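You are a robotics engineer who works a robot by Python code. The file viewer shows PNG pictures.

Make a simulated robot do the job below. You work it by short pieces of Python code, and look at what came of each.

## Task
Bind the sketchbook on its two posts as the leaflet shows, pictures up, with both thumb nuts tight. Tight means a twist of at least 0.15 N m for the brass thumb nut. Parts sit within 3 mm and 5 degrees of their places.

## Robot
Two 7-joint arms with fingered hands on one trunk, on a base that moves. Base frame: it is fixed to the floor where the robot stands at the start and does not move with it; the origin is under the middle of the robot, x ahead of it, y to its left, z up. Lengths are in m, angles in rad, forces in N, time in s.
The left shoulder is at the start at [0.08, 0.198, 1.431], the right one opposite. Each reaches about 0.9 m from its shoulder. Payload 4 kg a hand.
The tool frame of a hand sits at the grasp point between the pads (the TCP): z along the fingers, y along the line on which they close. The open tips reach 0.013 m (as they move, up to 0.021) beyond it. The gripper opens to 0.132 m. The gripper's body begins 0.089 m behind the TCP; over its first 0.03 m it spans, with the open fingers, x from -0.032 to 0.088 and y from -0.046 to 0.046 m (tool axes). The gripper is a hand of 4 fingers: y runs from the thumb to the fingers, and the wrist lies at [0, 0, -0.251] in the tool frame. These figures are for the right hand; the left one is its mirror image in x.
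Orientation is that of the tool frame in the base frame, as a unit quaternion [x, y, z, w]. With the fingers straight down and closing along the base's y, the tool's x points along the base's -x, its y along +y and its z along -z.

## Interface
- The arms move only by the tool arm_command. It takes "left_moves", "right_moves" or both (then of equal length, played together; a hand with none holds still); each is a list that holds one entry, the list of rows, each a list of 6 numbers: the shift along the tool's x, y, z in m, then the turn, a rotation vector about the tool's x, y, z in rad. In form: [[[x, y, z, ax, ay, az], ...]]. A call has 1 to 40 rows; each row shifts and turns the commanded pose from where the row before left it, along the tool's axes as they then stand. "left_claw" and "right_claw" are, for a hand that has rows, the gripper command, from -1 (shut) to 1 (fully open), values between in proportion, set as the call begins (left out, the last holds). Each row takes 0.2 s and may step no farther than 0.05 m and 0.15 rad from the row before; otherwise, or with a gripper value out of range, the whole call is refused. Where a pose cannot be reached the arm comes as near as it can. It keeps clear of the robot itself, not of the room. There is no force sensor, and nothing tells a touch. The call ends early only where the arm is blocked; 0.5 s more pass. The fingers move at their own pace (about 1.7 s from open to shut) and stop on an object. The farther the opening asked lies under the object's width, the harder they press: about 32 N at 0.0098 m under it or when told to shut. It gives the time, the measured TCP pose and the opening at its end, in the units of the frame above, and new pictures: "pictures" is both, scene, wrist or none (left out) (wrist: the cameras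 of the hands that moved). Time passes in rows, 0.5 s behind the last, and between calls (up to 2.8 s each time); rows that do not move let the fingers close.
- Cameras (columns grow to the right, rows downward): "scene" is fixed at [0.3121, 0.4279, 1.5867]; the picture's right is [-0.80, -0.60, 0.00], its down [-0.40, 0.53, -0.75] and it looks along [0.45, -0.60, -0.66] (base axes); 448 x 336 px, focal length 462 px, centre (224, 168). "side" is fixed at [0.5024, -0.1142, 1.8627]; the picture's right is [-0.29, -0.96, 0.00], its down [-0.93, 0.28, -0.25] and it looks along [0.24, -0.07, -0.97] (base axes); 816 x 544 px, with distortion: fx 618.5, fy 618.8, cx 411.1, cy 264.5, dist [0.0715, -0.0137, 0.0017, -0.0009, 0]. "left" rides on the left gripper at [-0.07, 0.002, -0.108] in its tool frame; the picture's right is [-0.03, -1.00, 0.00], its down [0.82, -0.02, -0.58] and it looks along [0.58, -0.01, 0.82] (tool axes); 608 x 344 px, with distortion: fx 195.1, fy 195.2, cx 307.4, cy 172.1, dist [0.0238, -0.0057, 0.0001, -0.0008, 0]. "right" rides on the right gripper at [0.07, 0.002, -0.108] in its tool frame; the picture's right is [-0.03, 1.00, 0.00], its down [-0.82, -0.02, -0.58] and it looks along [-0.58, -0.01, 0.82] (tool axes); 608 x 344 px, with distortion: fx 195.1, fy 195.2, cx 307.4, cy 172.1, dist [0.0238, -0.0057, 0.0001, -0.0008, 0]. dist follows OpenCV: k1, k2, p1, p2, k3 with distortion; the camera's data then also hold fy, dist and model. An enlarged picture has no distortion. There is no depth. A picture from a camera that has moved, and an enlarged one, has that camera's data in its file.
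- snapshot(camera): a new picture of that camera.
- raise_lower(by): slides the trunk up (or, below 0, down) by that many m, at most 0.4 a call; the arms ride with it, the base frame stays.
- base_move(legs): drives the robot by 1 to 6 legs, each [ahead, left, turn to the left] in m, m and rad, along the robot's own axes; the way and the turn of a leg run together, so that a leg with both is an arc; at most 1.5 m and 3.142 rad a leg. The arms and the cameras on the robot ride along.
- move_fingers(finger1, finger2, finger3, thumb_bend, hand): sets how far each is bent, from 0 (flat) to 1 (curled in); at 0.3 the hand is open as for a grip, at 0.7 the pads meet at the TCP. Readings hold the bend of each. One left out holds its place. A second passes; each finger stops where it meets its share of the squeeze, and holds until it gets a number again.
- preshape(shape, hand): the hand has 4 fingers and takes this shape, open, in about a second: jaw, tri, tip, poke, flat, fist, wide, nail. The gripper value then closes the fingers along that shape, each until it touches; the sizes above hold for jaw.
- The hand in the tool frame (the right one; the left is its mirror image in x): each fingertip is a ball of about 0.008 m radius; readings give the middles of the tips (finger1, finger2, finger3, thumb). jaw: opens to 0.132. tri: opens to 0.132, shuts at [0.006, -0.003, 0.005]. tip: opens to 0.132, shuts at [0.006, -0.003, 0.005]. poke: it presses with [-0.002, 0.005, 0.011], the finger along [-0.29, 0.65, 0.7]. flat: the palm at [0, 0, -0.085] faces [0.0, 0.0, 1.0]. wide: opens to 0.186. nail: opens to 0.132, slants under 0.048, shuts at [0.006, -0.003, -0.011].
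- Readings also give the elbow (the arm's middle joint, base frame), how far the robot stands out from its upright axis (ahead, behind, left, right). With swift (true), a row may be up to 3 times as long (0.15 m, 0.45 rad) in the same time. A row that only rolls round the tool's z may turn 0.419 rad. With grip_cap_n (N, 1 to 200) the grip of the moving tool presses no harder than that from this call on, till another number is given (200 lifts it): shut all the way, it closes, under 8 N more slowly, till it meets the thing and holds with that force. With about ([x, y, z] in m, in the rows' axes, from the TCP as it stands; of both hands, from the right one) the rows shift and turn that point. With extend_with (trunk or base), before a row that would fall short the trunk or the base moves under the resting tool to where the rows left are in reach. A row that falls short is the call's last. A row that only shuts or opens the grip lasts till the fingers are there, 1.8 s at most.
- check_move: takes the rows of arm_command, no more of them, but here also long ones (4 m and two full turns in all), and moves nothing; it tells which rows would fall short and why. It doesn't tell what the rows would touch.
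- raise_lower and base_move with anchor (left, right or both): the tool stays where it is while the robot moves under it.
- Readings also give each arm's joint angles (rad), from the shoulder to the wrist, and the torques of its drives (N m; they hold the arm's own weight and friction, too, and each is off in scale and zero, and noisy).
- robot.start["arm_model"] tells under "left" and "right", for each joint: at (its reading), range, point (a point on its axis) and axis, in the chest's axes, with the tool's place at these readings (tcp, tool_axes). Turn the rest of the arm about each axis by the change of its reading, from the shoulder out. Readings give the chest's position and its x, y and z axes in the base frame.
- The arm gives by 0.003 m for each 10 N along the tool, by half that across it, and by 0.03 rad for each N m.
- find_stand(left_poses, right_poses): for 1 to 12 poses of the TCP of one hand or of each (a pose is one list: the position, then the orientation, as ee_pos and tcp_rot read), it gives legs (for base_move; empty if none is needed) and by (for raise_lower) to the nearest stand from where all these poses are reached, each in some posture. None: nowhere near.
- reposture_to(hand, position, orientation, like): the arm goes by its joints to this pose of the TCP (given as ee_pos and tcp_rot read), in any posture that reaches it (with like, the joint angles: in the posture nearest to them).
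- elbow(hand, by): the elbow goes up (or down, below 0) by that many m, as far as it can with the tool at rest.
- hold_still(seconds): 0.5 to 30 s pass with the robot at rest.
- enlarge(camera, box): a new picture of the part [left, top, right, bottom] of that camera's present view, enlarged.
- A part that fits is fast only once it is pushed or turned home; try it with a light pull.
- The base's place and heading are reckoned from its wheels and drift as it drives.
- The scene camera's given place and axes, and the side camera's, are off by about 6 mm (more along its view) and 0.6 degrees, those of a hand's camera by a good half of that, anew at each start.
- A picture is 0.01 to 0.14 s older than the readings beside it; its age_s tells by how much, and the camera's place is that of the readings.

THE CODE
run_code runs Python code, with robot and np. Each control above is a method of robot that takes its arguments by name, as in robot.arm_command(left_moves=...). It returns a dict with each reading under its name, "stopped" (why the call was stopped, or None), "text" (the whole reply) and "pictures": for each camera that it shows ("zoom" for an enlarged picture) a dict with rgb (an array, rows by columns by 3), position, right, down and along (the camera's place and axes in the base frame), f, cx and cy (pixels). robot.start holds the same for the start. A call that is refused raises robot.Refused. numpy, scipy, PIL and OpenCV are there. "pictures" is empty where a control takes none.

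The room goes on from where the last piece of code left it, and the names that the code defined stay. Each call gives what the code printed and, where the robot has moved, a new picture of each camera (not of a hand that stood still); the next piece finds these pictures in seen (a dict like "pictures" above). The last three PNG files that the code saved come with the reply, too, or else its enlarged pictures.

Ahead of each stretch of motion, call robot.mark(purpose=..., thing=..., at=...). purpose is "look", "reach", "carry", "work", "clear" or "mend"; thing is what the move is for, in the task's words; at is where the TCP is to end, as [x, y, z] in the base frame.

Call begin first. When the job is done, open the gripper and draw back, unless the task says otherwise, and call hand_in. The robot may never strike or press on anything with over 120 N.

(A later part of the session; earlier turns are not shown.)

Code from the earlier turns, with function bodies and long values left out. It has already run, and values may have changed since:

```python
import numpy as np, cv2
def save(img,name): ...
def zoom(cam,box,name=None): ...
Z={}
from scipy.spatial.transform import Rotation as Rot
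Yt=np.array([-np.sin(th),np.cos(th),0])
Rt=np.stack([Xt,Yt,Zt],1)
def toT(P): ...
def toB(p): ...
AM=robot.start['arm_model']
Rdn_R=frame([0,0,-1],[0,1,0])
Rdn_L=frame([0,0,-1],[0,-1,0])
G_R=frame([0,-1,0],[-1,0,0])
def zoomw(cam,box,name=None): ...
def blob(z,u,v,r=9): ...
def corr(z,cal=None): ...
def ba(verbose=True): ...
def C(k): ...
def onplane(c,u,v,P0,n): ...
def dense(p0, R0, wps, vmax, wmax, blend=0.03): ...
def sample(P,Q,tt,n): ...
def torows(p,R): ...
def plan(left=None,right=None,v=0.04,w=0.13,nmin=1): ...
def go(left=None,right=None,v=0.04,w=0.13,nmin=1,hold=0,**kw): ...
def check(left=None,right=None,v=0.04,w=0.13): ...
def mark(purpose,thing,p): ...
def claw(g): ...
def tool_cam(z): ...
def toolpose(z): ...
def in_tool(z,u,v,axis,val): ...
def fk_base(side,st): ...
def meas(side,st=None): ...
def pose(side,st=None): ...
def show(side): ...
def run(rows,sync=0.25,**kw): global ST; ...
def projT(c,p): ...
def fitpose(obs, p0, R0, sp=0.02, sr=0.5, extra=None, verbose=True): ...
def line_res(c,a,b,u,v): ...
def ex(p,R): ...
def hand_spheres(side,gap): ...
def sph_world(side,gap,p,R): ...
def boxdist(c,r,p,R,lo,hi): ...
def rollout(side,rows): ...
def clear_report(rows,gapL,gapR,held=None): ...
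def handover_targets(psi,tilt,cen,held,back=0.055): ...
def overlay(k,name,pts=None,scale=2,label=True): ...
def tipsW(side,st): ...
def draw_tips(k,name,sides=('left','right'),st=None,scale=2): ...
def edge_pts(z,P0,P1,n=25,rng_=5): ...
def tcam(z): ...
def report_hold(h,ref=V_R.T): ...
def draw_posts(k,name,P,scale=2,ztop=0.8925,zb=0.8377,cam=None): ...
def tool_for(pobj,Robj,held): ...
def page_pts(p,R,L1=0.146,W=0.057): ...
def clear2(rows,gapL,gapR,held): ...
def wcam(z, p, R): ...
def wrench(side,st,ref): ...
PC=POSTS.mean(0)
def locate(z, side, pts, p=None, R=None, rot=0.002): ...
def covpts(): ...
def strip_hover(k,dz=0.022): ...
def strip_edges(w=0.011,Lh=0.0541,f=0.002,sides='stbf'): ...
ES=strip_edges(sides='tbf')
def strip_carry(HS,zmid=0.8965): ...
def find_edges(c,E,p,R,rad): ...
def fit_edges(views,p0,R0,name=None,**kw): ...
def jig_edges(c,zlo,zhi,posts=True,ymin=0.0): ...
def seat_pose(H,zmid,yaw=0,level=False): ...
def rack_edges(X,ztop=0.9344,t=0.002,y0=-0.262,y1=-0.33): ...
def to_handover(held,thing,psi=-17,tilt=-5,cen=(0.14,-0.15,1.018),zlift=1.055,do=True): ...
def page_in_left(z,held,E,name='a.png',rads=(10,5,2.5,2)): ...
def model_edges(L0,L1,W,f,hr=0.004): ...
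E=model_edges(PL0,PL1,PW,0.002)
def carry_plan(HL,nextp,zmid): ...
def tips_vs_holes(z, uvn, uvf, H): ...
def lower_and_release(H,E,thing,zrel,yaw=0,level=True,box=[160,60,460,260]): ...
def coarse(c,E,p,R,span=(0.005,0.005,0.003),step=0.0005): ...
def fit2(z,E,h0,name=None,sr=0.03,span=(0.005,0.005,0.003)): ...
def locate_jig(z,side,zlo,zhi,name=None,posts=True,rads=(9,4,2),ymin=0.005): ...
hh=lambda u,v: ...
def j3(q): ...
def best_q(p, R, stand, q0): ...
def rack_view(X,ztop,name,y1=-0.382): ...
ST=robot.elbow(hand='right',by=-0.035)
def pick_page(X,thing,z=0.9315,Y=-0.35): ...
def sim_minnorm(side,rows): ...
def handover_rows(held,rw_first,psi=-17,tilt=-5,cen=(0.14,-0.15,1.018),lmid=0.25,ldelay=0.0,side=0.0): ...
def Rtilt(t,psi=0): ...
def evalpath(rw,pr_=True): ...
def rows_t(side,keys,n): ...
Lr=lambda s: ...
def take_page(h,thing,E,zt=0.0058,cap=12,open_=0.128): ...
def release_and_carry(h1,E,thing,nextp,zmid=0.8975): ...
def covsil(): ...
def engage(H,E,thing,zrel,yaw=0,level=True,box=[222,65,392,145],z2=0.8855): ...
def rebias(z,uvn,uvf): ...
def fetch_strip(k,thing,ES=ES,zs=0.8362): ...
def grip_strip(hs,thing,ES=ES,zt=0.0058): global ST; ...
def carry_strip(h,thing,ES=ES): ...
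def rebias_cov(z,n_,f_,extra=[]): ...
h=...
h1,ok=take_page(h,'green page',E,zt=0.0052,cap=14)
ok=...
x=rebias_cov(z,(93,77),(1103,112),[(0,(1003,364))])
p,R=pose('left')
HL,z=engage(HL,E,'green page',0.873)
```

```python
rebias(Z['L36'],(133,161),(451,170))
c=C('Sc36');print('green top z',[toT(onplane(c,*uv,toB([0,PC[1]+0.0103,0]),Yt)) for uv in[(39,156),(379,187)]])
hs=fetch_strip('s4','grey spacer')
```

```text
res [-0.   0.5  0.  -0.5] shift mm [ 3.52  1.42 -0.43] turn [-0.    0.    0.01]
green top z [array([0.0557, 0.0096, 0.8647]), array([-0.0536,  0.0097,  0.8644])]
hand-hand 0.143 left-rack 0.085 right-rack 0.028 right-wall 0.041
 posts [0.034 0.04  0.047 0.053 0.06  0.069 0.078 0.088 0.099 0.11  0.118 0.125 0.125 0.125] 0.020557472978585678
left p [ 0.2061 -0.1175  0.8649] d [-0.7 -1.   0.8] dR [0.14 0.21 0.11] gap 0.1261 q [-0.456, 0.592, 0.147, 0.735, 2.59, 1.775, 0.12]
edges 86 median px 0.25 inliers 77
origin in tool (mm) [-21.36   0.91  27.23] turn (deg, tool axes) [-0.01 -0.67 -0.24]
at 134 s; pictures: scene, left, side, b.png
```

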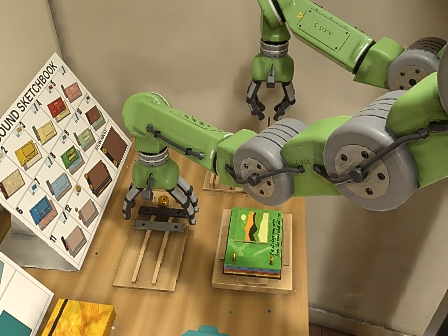

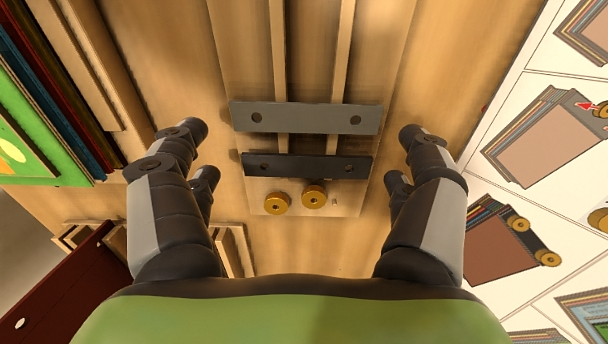

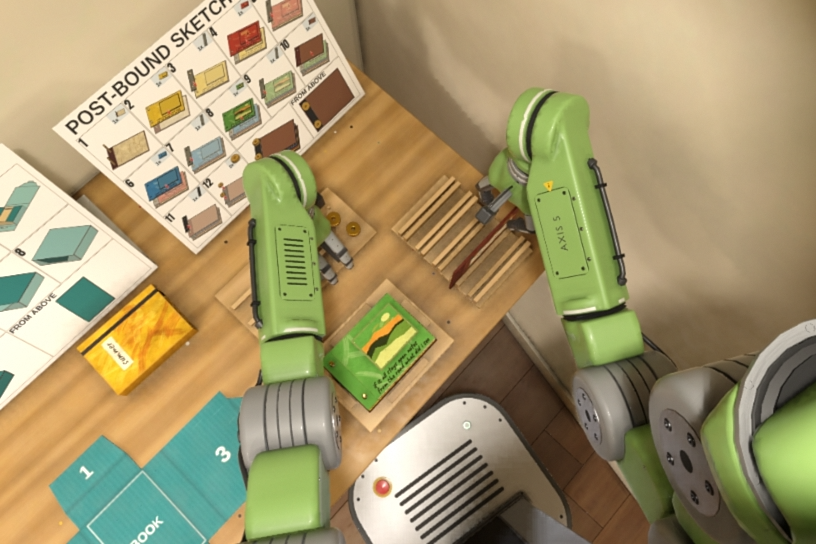

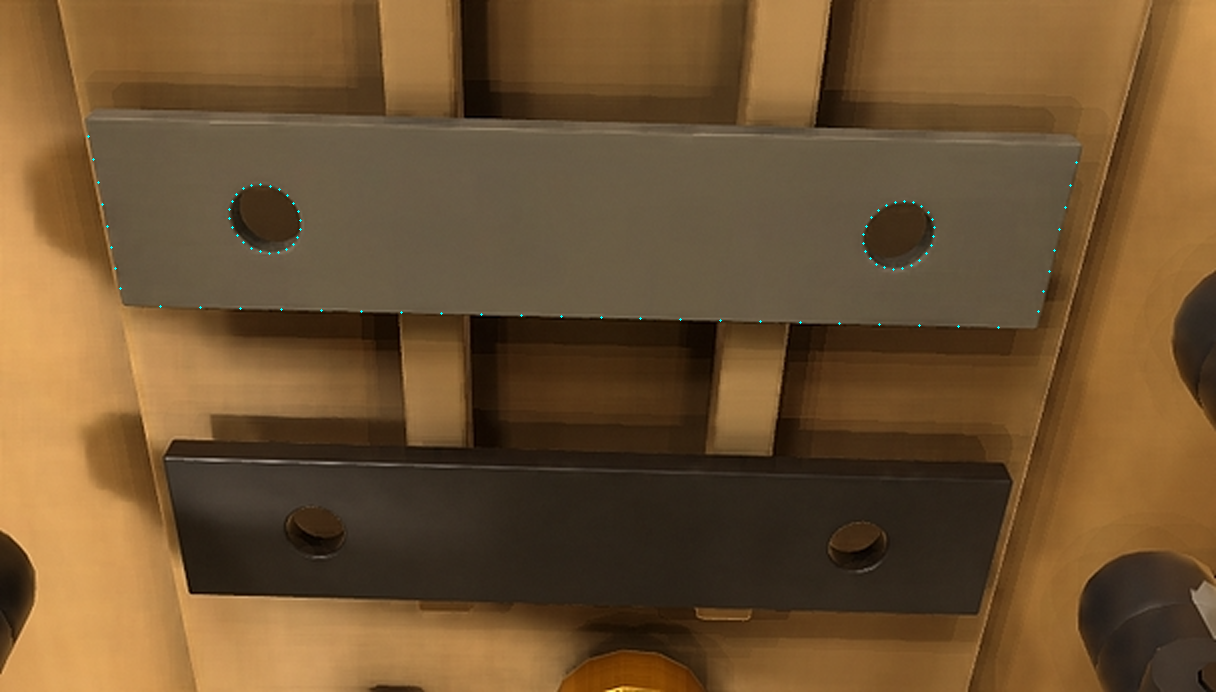

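```python
h=grip_strip(hs,'grey spacer',zt=0.0062)
if abs(h[0][2]-0.005)<0.0025: HS,z=carry_strip(h,'grey spacer')
```

```text
left p [ 0.2068 -0.1131  0.843 ] d [ 0.9  0.1 -0.1] dR [0.2  0.11 0.11] gap 0.1175 q [-0.449, 0.634, 0.084, 0.679, 2.635, 1.67, 0.159]
[[-0.0177, 0.0606, 0.0059], [0.0183, 0.0675, 0.0052], [0.0179, -0.0688, 0.0052], [-0.0186, -0.06, 0.0059]] 0.1063
edges 84 median px 0.22 inliers 73
origin in tool (mm) [-17.24   2.62   5.19] turn (deg, tool axes) [-0.11 -0.4  -0.11]
hand-hand 0.160 left-rack 0.088 right-rack 0.028 right-wall 0.041
 posts [0.079 0.066 0.053 0.042 0.035 0.028 0.021 0.015 0.012 0.017 0.018 0.021 0.022 0.023] 0.011657368706060019
left p [ 0.0024 -0.016   0.9043] d [2.2 3.3 1.2] dR [0.2  0.11 0.22] gap 0.1058 q [-0.609, -0.382, 0.607, 1.609, 2.286, 2.32, -0.028]
[[-0.0183, 0.0624, 0.006], [0.0183, 0.0675, 0.0052], [0.0179, -0.0688, 0.0052], [-0.0184, -0.0587, 0.0057]]
edges 80 median px 0.31 inliers 60
origin in tool (mm) [-17.41   3.76   4.91] turn (deg, tool axes) [ 0.25  0.66 -0.21]
cover corners expected [array([198., 163.]), array([980., 187.])]
at 139 s; pictures: scene, left, side, c.png, b.png
```

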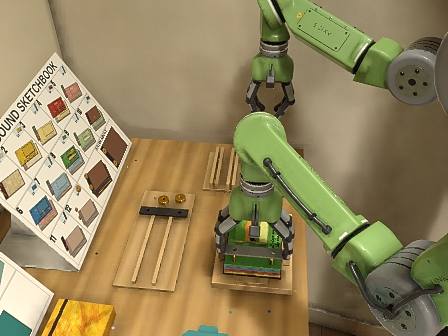

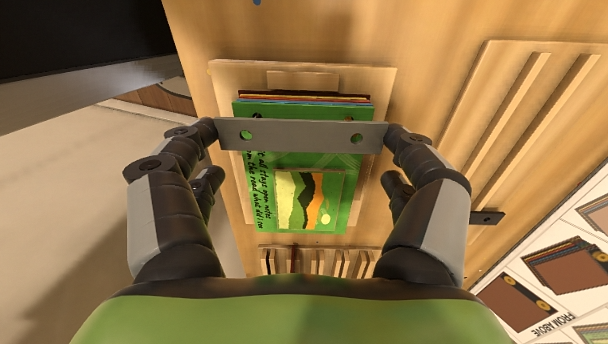

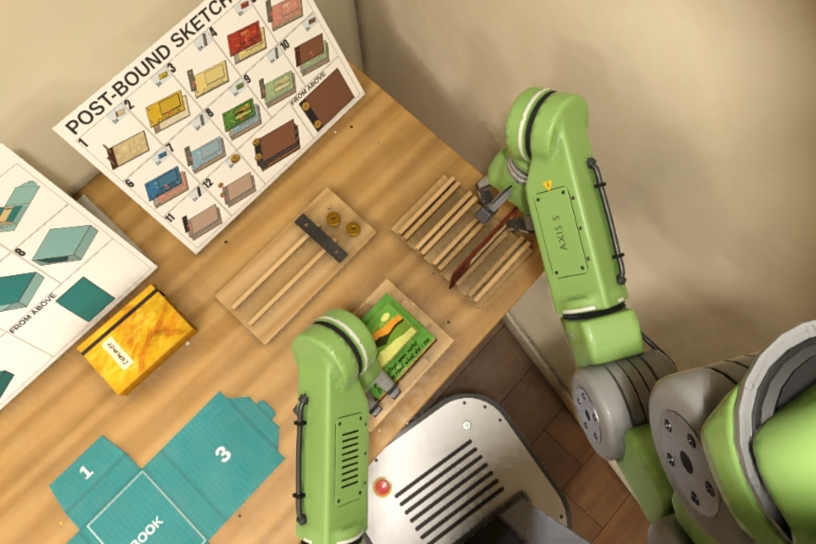

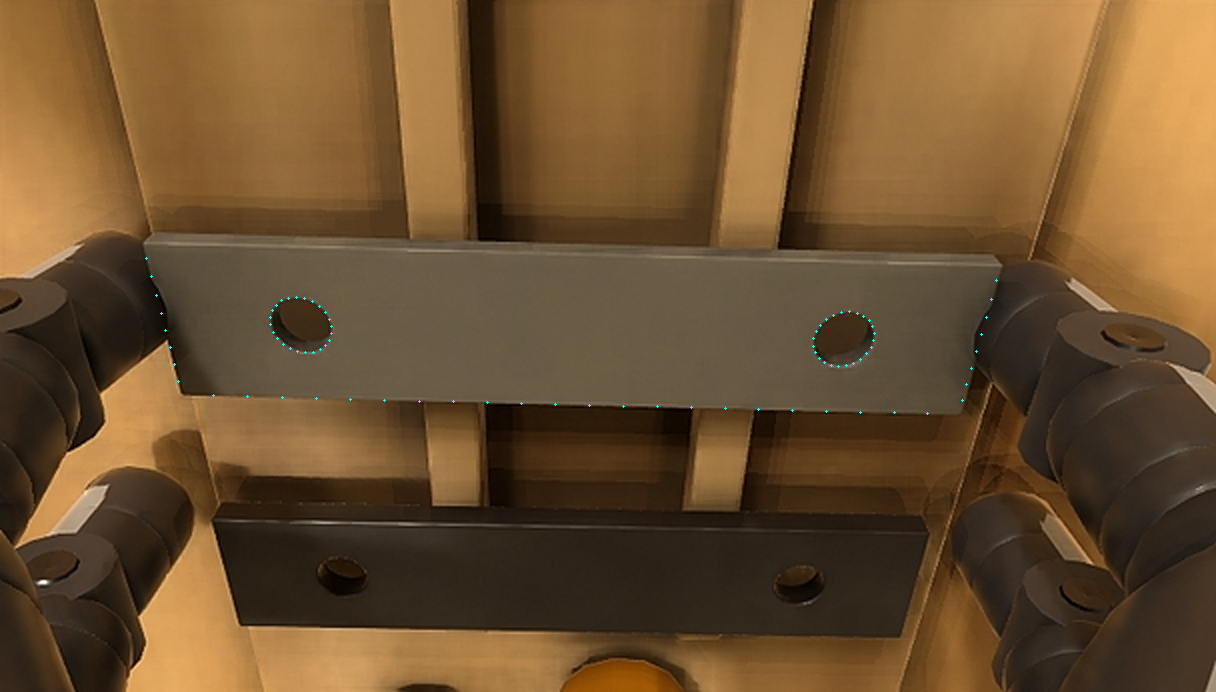

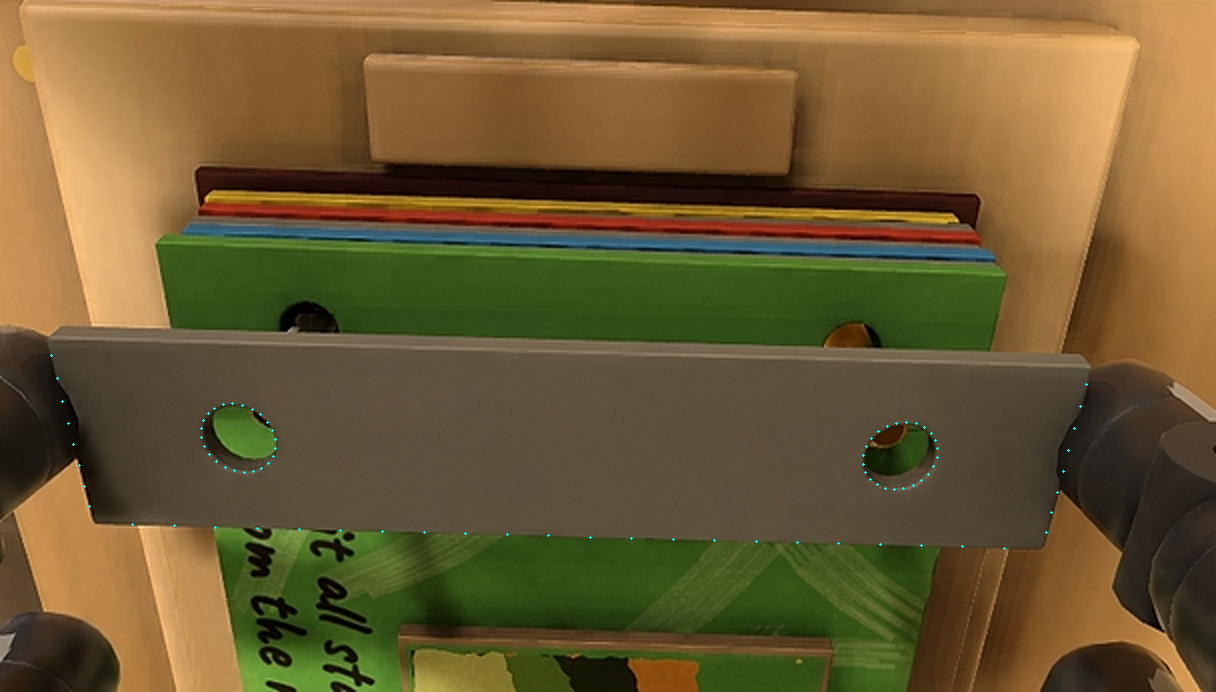

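```python
x=rebias_cov(z,(196,168),(980,196),[(0,(886,429))])
p,R=pose('left');print('strip true',p+x[:3]+R@HS[0],PC)
HS,z=engage(HS,ES,'grey spacer',0.875,level=False,box=[205,70,410,170])
```

```text
res [-0.   0.6 -1.7 -1.3  1.4  0.5] shift mm [ 3.98  2.32 -0.63] turn [0.   0.02 0.02]
strip true [0.0005 0.0004 0.8976] [ 0.0012 -0.0006]
left p [ 0.0024 -0.0182  0.8918] d [1.6 2.2 1.8] dR [ 0.26  0.01 -0.09] gap 0.1058 q [-0.611, -0.36, 0.567, 1.592, 2.325, 2.26, 0.003]
force [ 1.7792 -1.7461 -2.8053]
edges 79 median px 0.25 inliers 65
origin in tool (mm) [-17.29   3.73   5.03] turn (deg, tool axes) [ 0.1   0.35 -0.17]
at 141 s; pictures: scene, left, side, a.png
```

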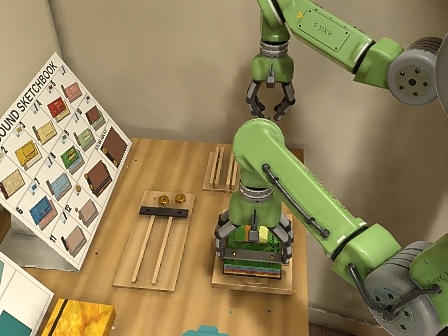

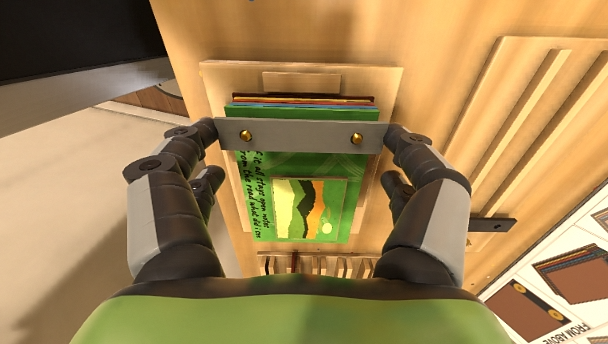

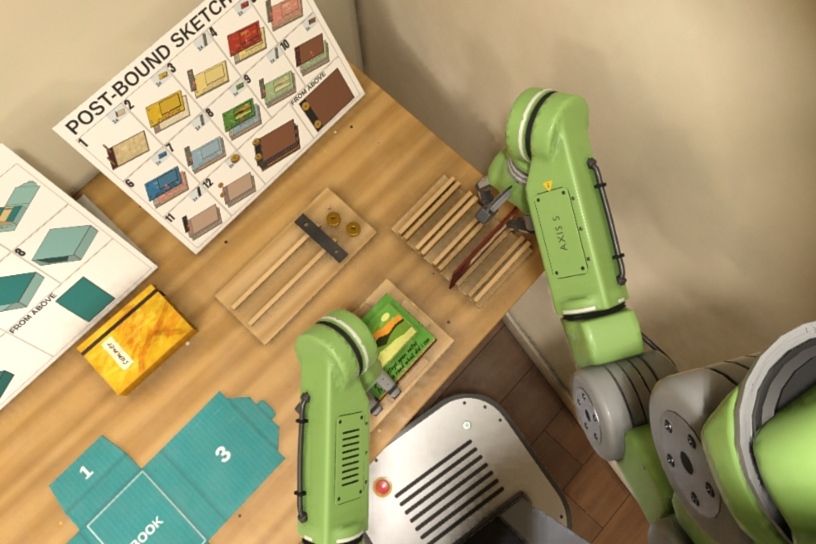

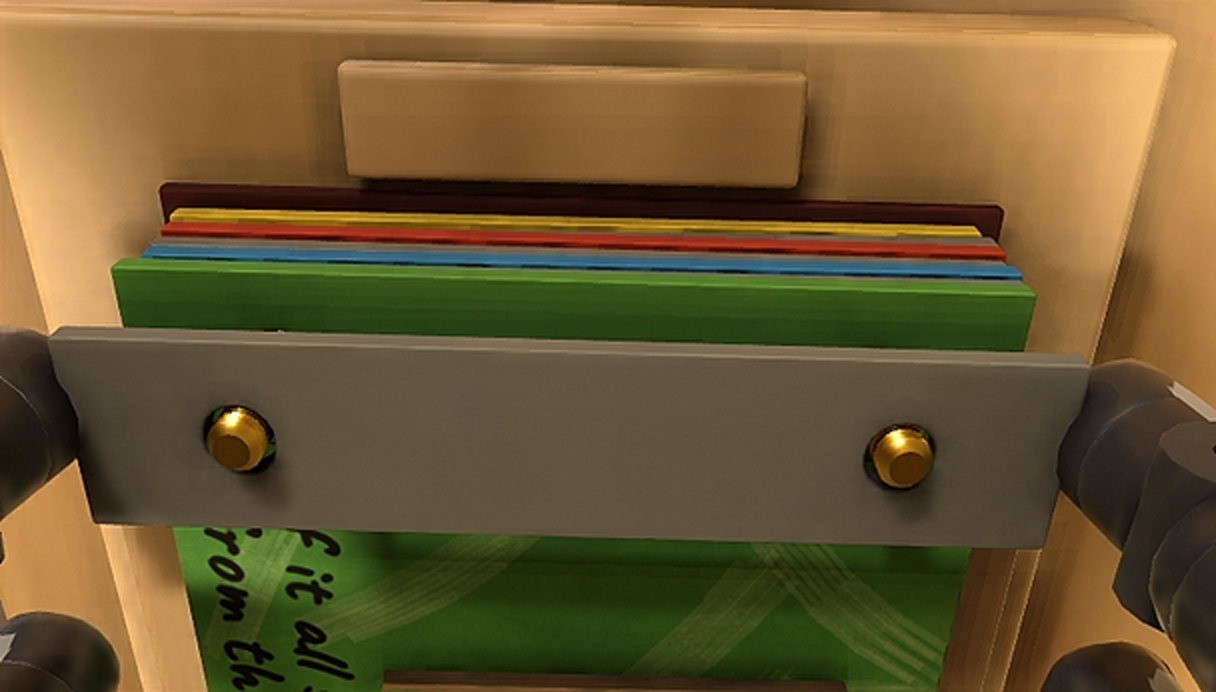

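```python
tips_vs_holes(z,hh(233,451),hh(907,469),HS);rebias(z,hh(233,451),hh(907,469))
Z['L39']=lower_and_release(HS,ES,'grey spacer',0.8745,level=False,box=[205,70,410,190])
z,c=rack_view([-0.0115],[0.9415],'c.png',y1=-0.386)
```

```text
tops in object frame (eL,eW,n) mm [ -0.  -35.8   5.1] [ 0.  36.2  5. ]
res [-0.   0.4  0.  -0.4] shift mm [3.76 2.5  0.64] turn [0.   0.   0.01]
left p [ 0.0029 -0.0177  0.8793] d [1.8 2.8 0.4] dR [ 0.1   0.06 -0.13] gap 0.1058 q [-0.611, -0.346, 0.532, 1.58, 2.358, 2.21, 0.037]
force [ 0.9314 -2.5156 -2.3959]
edges 79 median px 0.14 inliers 66
origin in tool (mm) [-17.3    3.77   4.95] turn (deg, tool axes) [ 0.24 -0.02 -0.2 ]
left p [ 0.0028 -0.0175  0.8793] d [1.8 2.9 0.4] dR [ 0.1   0.06 -0.13] gap 0.1268 q [-0.609, -0.346, 0.532, 1.58, 2.36, 2.208, 0.037]
at 143 s; pictures: scene, left, side, b.png, a.png, c.png
```

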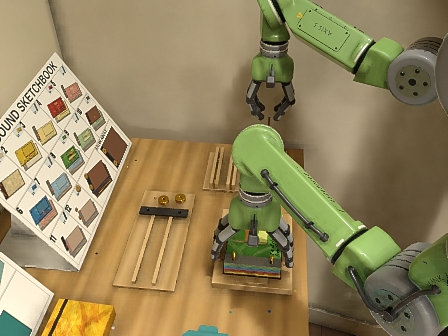

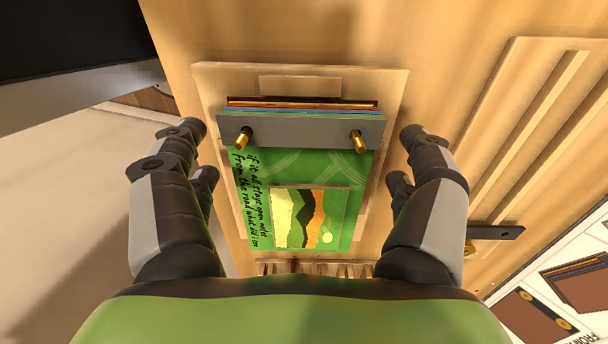

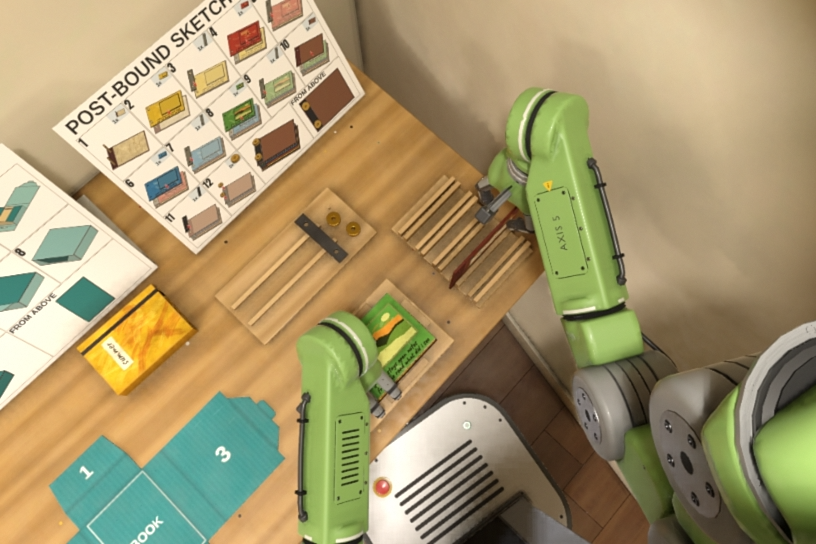

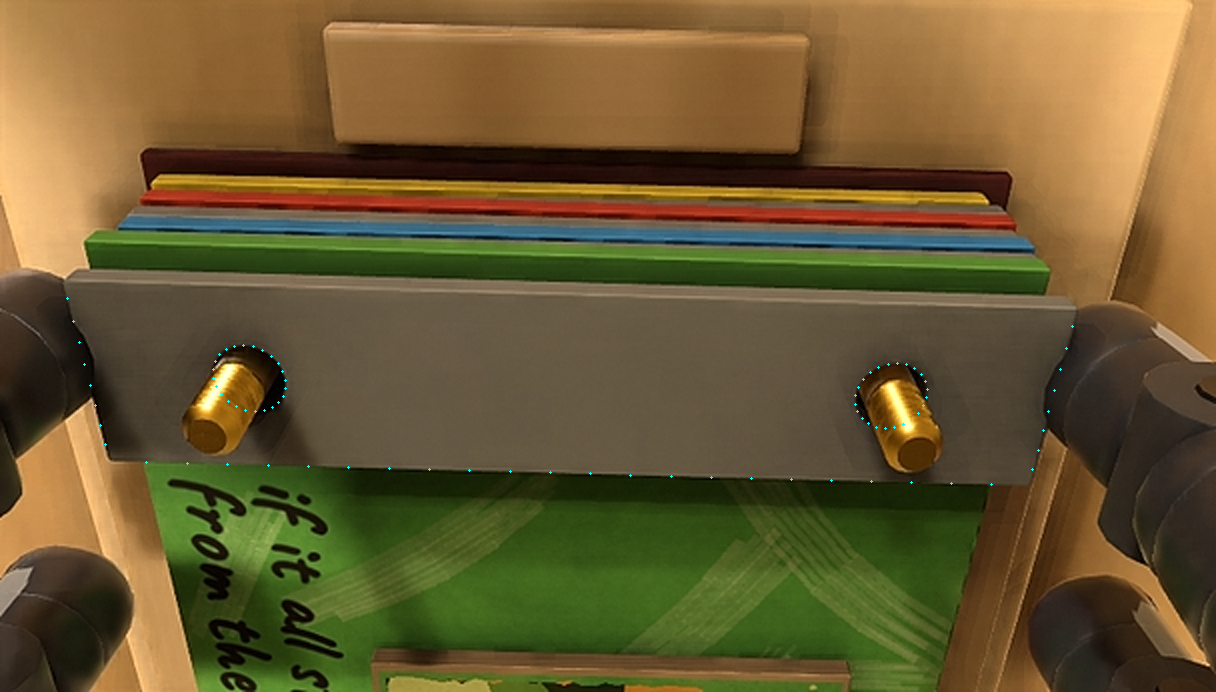

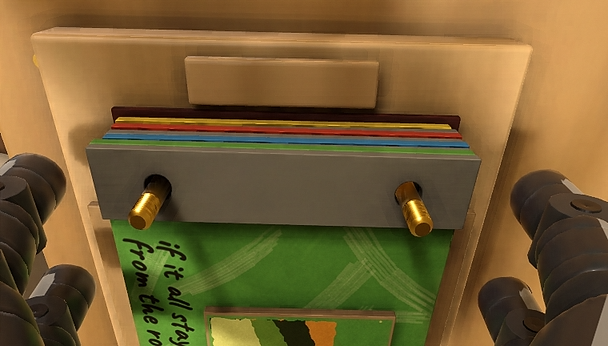

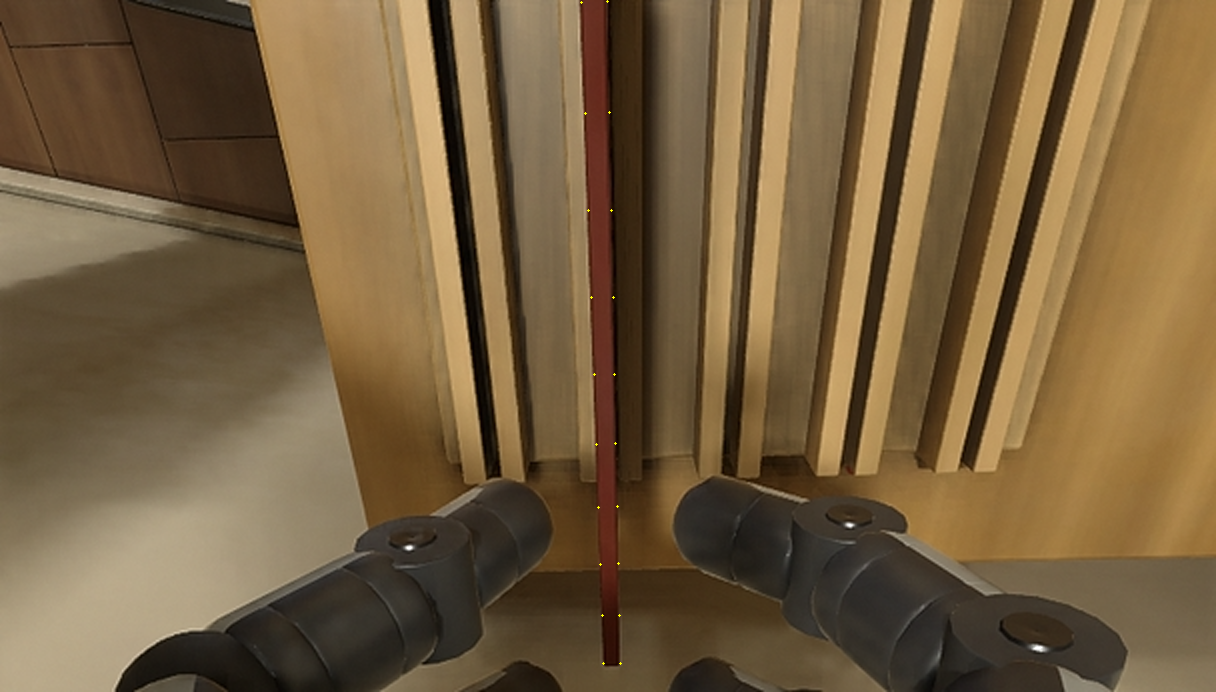

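```python
rebias(Z['L39'],(139,223),(422,229))
Z['R40']=pick_page(-0.0113,'front cover',z=0.9335)
CL0,CL1,CW=-0.0135,0.146,0.0574
EC=model_edges(CL0,CL1,CW,0.002)
HELD_C=(-G_R.T@np.array([0.110,0.0494,0]),G_R.T)
tr,tl=handover_targets(-17,4,(0.14,-0.15,1.018),HELD_C,back=0.068);p,R=pose('right');pl,Rl=pose('left')
Lr=lambda s:Rot.from_rotvec(s*Rot.from_matrix(tl[1]@Rl.T).as_rotvec()).as_matrix()@Rl
n=16
rk=[(2,p+[0,0,0.025],Rdn_R),(6,[0.07,-0.335,1.025],Rtilt(2,-3)),(9,[0.13,-0.27,1.06],Rtilt(4,-10)),(13,tr[0],tr[1])]
lk=[(4,[pl[0]+0.005,pl[1]-0.005,0.975],Lr(0.22)),(n,tl[0],tl[1])]
rows={'left':rows_t('left',lk,n),'right':rows_t('right',rk,n)};clear_report(rows,0.132,0.004,HELD_C);clear2(rows,0.132,0.004,None)
QR=sim_minnorm('right',rows['right']);print([j3(q[:7])[:2].round(3).tolist() for q in QR[:8]],QR[:,2].max())
r=robot.check_move(left_moves=[rows['left']],right_moves=[rows['right']]);print(r['text'][:200])
```

```text
res [ 0.  -0.4  0.   0.4] shift mm [3.92 2.82 0.31] turn [-0.   -0.   -0.01]
left p [ 0.0026 -0.0215  0.9245] d [ 1.6  3.  -0.5] dR [ 0.   -0.    0.11] gap 0.1307 q [-0.618, -0.387, 0.668, 1.606, 2.222, 2.412, -0.084]
right p [-0.0122 -0.3493  0.933 ] d [-0.9  0.7 -0.5] dR [0.1  0.06 0.11] gap 0.0145 q [0.342, -0.625, 1.251, 1.107, 2.395, 2.154, 1.834]
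right p [-0.0125 -0.3492  0.9328] d [-1.1  0.7 -0.6] dR [0.08 0.05 0.09] gap 0.0001 q [0.342, -0.627, 1.25, 1.108, 2.395, 2.152, 1.834]
[[0.0181, 0.008, 0.0037], [-0.0179, 0.0089, 0.0045], [-0.0175, -0.0052, 0.0036], [0.0191, -0.0052, 0.0042]]
left max step 0.015 0.099
right max step 0.038 0.042
hand-hand 0.028  left-page 0.049  left-rack 0.094  left lowest 0.911 right-wall 0.041
hand-hand 0.028 left-rack 0.094 right-rack -0.009 right-wall 0.041
 posts [0.052 0.054 0.056 0.058 0.06  0.063 0.066 0.069 0.073 0.077 0.08  0.084 0.088 0.091] 0.035039023936540306
[[-0.016, -0.163], [-0.018, -0.163], [-0.016, -0.165], [-0.007, -0.172], [0.007, -0.18], [0.022, -0.186], [0.039, -0.192], [0.055, -0.196]] 1.420454773414499
every row is in reach
left fingertips at the last pose, as now bent (base frame): [[0.715, -0.071, 0.949], [0.723, -0.106, 0.949], [0.733, -0.104, 1.097], [0.725, -0.069, 1.097]]
right fingertips at t
at 146 s; pictures: scene, right, left, side, a.png
```

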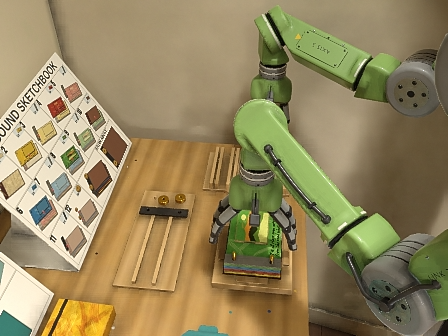

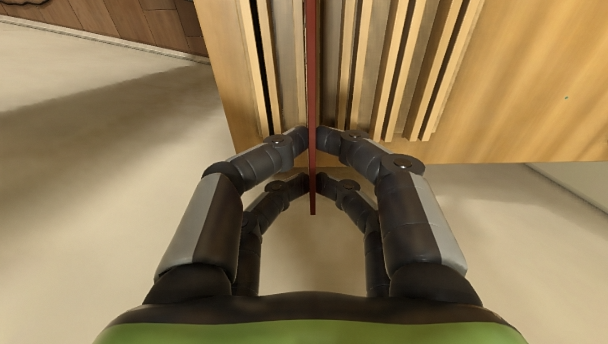

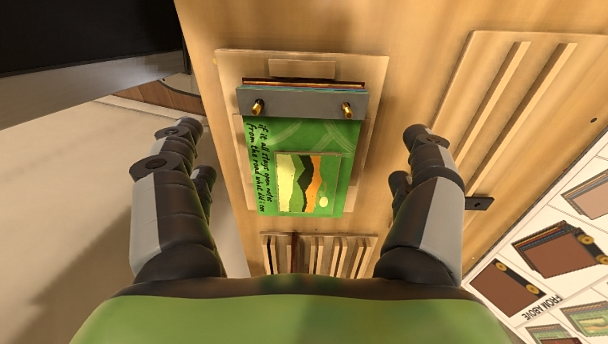

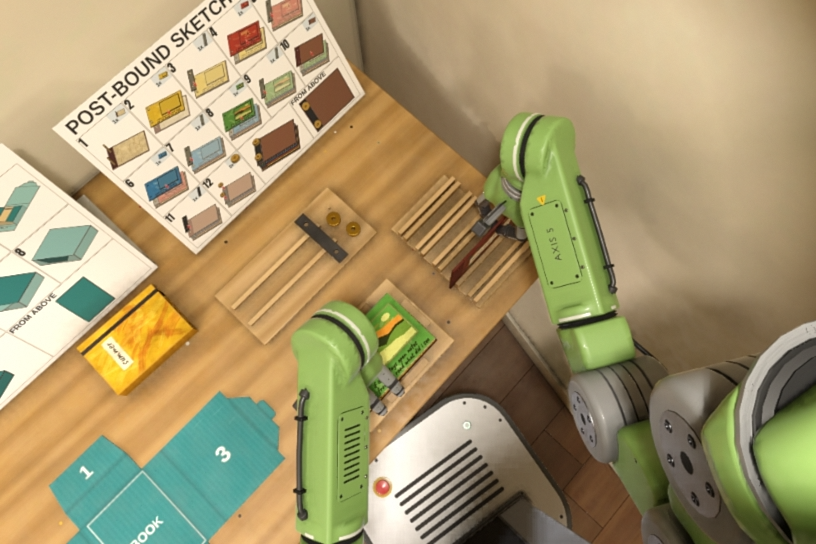

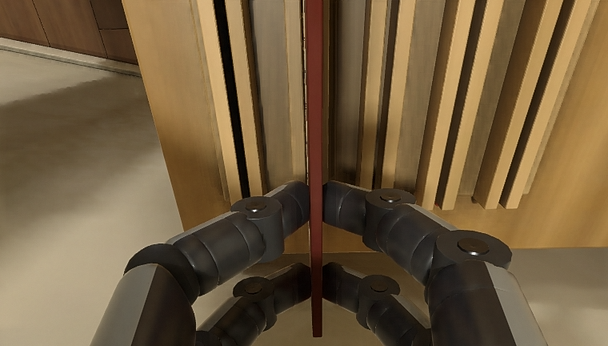

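```python
rk=[(2.5,p+[0,0,0.033],Rdn_R),(6.5,[0.07,-0.335,1.03],Rtilt(2,-3)),(9.3,[0.13,-0.27,1.06],Rtilt(4,-10)),(13,tr[0],tr[1])]
rows={'left':rows_t('left',lk,n),'right':rows_t('right',rk,n)};clear_report(rows,0.132,0.004,HELD_C)
r=robot.check_move(left_moves=[rows['left']],right_moves=[rows['right']]);print(r['text'][:30])
if 'every row is in reach' in r['text']:
    mark('carry','front cover',tr[0]);run(rows,sync=0.15)
    z=zoomw('left',[228,55,398,225]);p,R=pose('right');pl,Rl=pose('left')
    h=fit2(z,EC,(Rl.T@(p+R@HELD_C[0]-pl),Rl.T@R@HELD_C[1]),name='a.png',sr=0.1,span=(0.008,0.008,0.006))
    zoomw('right',[200,20,410,220],'b.png')
```

```text
left max step 0.015 0.099
right max step 0.039 0.045
hand-hand 0.028  left-page 0.049  left-rack 0.094  left lowest 0.911 right-wall 0.041
every row is in reach
left fin
left p [ 0.0827 -0.1045  1.0257] d [0.1 1.3 3. ] dR [ 0.18  0.28 -0.14] gap 0.1307 q [-1.136, -0.368, 0.204, 1.676, 1.279, 1.234, 1.255]
right p [ 0.1296 -0.1983  1.0693] d [0.9 0.6 2. ] dR [ 0.14 -0.24  0.02] gap 0.0004 q [-0.141, -0.157, 1.405, 0.703, 2.011, 2.702, 2.22]
edges 124 median px 0.13 inliers 87
origin in tool (mm) [-33.1   -0.44  71.72] turn (deg, tool axes) [-0.77  0.37 -0.36]
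at 149 s; pictures: scene, right, left, side, a.png, b.png
```

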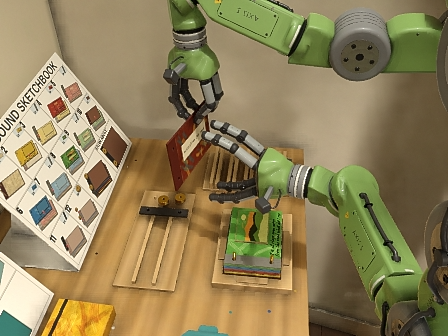

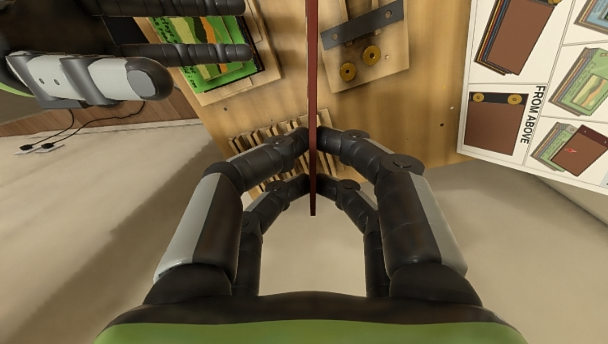

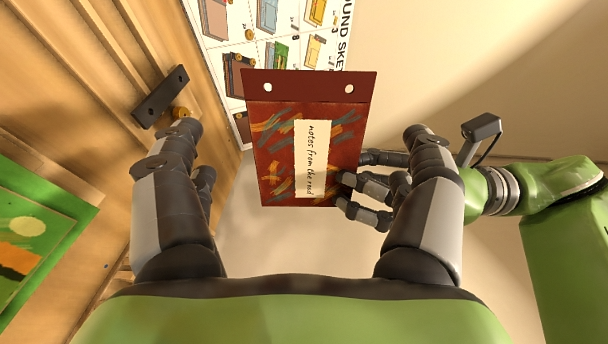

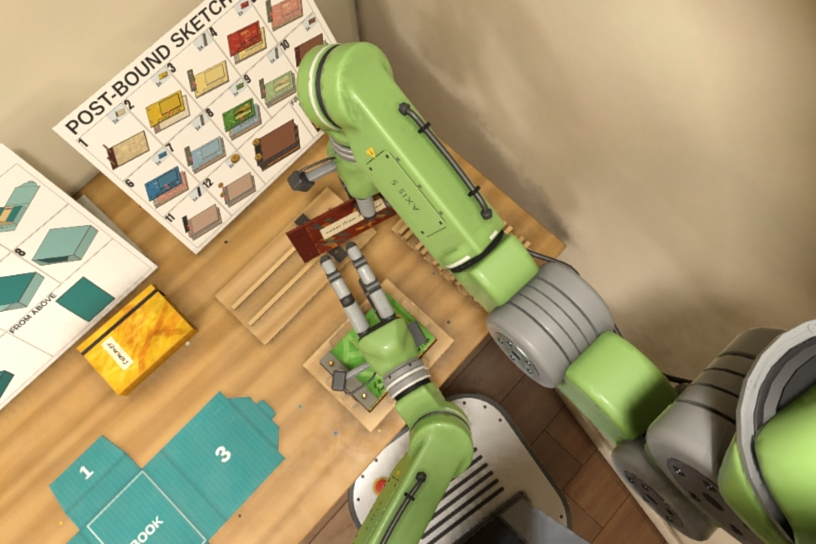

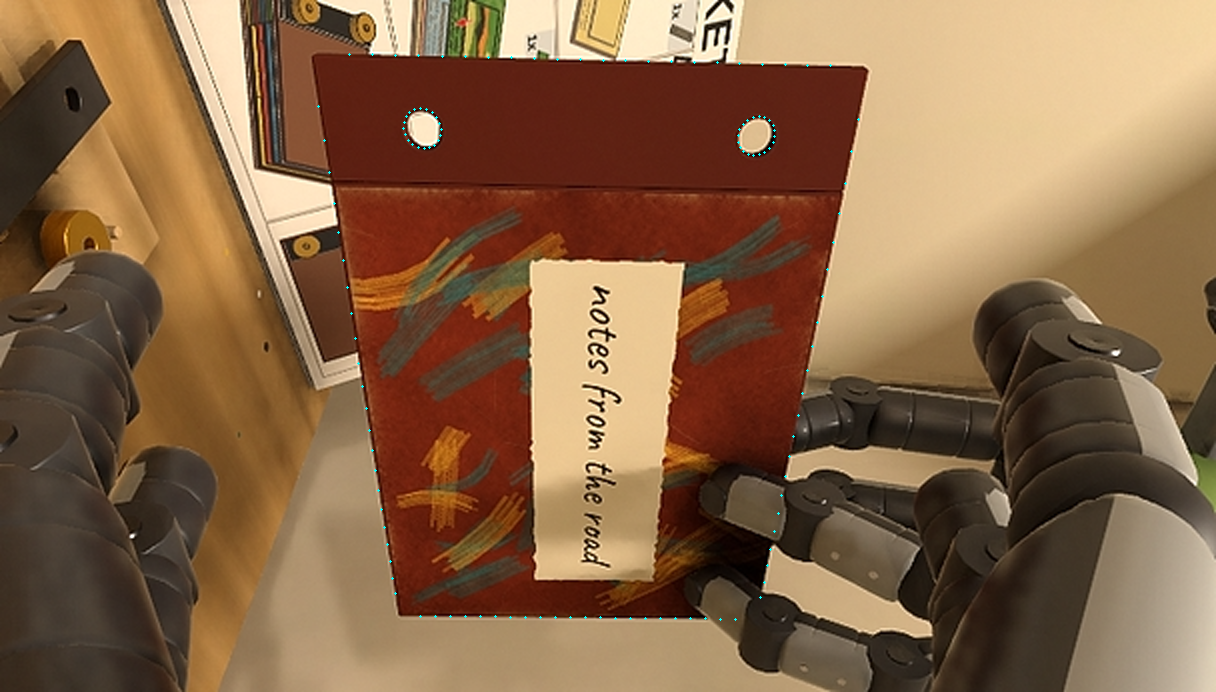

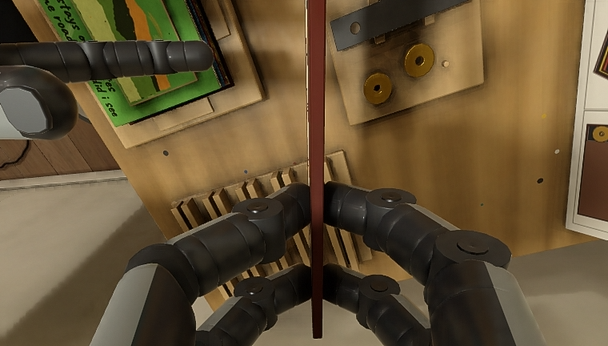

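```python
a=robot.snapshot(camera='side')['pictures']['side'];save(a['rgb'],'a.png')
b=robot.snapshot(camera='scene')['pictures']['scene'];save(cv2.resize(b['rgb'],None,fx=2,fy=2,interpolation=cv2.INTER_CUBIC),'b.png')
c=robot.snapshot(camera='left')['pictures']['left'];save(c['rgb'],'c.png')
```

```text
at 149 s; pictures: a.png, b.png, c.png
```

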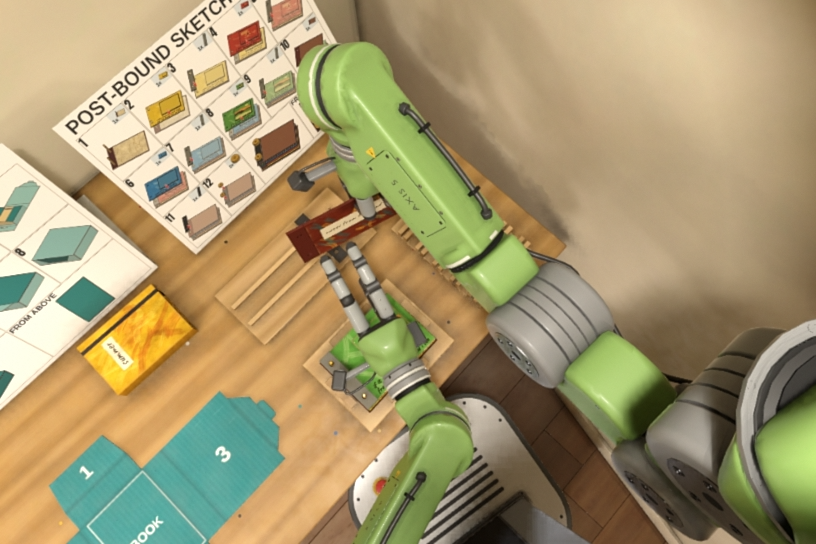

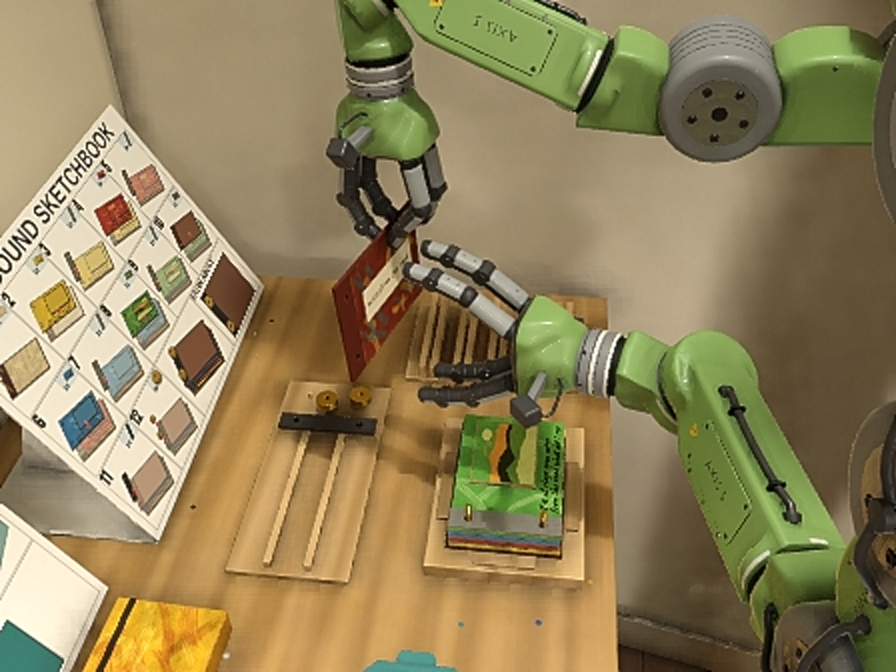

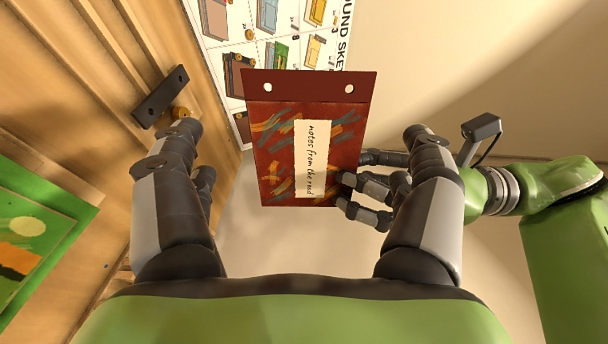

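```python
h1,ok=take_page(h,'front cover',EC,zt=0.0052,cap=14,open_=0.132);print(ok)
```

```text
hand-hand 0.018  left-page 0.007  left-rack 0.078  left lowest 0.936 right-wall 0.217
left p [ 0.1448 -0.1266  1.0196] d [-0.7 -0.4  0.4] dR [ 0.1  -0.16 -0.35] gap 0.1307 q [-0.937, -0.25, 0.199, 1.566, 1.367, 0.986, 1.314]
edges 114 median px 0.16 inliers 94
origin in tool (mm) [-35.15  -1.07   5.36] turn (deg, tool axes) [-0.27 -0.18 -0.1 ]
left p [ 0.1442 -0.1268  1.0196] d [-1.3 -0.5  0.4] dR [ 0.11 -0.16 -0.22] gap 0.1103 q [-0.939, -0.25, 0.199, 1.566, 1.367, 0.99, 1.314]
[[-0.0182, 0.0614, 0.0062], [0.0178, 0.0614, 0.0062], [0.0176, -0.0656, 0.0066], [-0.0172, -0.0642, 0.0056]]
edges 112 median px 0.20 inliers 92
origin in tool (mm) [-34.69   0.66   5.09] turn (deg, tool axes) [-0.6  -0.37 -0.65]
True
at 153 s; pictures: scene, left, side, a.png
```

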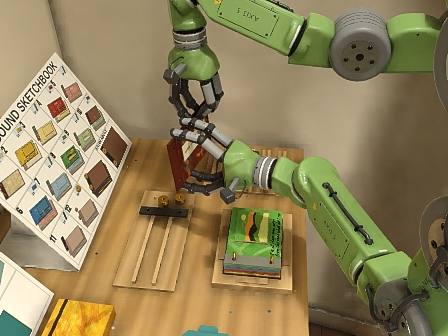

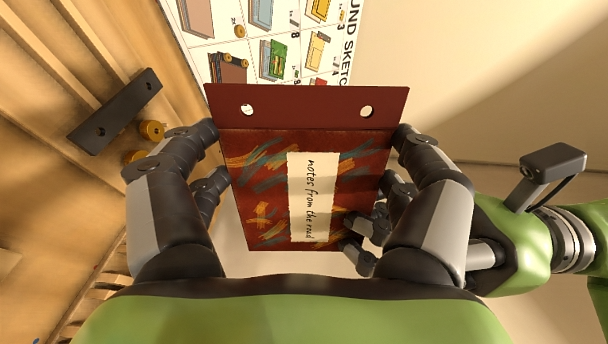

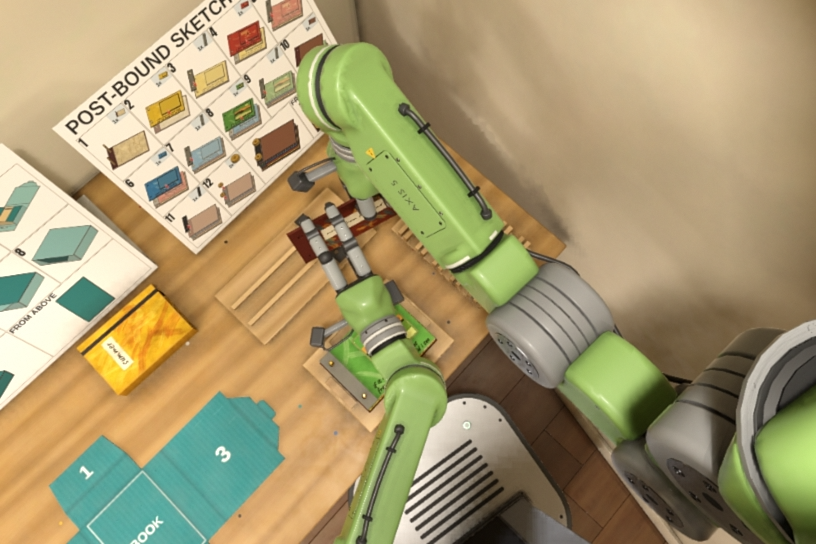

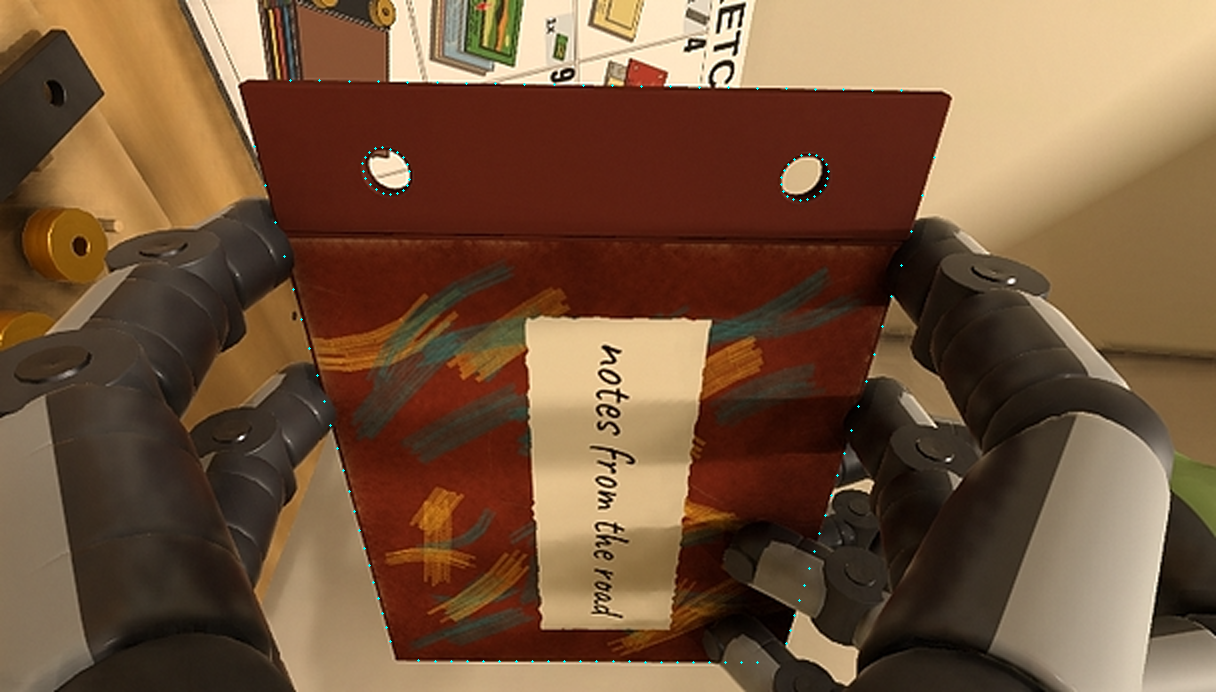

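```python
print(AM['left']['range'],AM['right']['range'])
print(ST['chest position'],toT(ST['chest position']))
def P7(p,R): return list(map(float,np.r_[toB(p),Rot.from_matrix(Rt@R).as_quat()]))
def Rz(a): return Rot.from_rotvec([0,0,a]).as_matrix()
lp=[P7([0.2182,-0.1789-0.018,0.84],Rdn_L),P7([0.1803,-0.1896-0.018,0.84],Rdn_L),P7([0.2103,-0.157,0.84],Rdn_L),P7([-0.053,0,0.888],Rdn_L),P7([0.055,0,0.888],Rdn_L)]
r=robot.find_stand(left_poses=lp);print(r['text'][:400])
print(list(ST.keys()))
print(ST['left_joint torques'],ST['right_joint torques'])
```

```text
[[-1.8675, 1.8675], [-1.15192, 2.16421], [-0.45379, 1.65806], [0.03491, 2.56563], [-2.86234, 2.86234], [-2.86234, 2.86234], [-3.00197, 3.00197]] [[-1.8675, 1.8675], [-1.15192, 2.16421], [-0.45379, 1.65806], [0.03491, 2.56563], [-2.86234, 2.86234], [-2.86234, 2.86234], [-3.00197, 3.00197]]
[0.2904, -0.1742, 1.4266] [-0.3306  0.0373  1.4266]
legs: [[0.15, -0.075, 0.0]]
by: -0.1
['stopped', 'text', 'clock', 'left_ee_pos', 'left_tcp_rot', 'left_finger_gap', 'left_shape', 'left_bend', 'left_fingertips', 'left_joint angles', 'left_joint torques', 'left_elbow', 'right_ee_pos', 'right_tcp_rot', 'right_finger_gap', 'right_shape', 'right_bend', 'right_fingertips', 'right_joint angles', 'right_joint torques', 'right_elbow', "left joints allow a turn about the tool's z of", 'trunk travel left (down, up)', 'robot x, y, heading', 'stands out', 'chest position', 'chest axes', 'pictures']
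[-1.17, 6.0, 8.22, 6.87, -0.68, -0.53, -0.15] [-0.13, 12.97, 14.42, 7.5, 0.33, 0.4, -0.12]
at 153 s; pictures: scene, side
```

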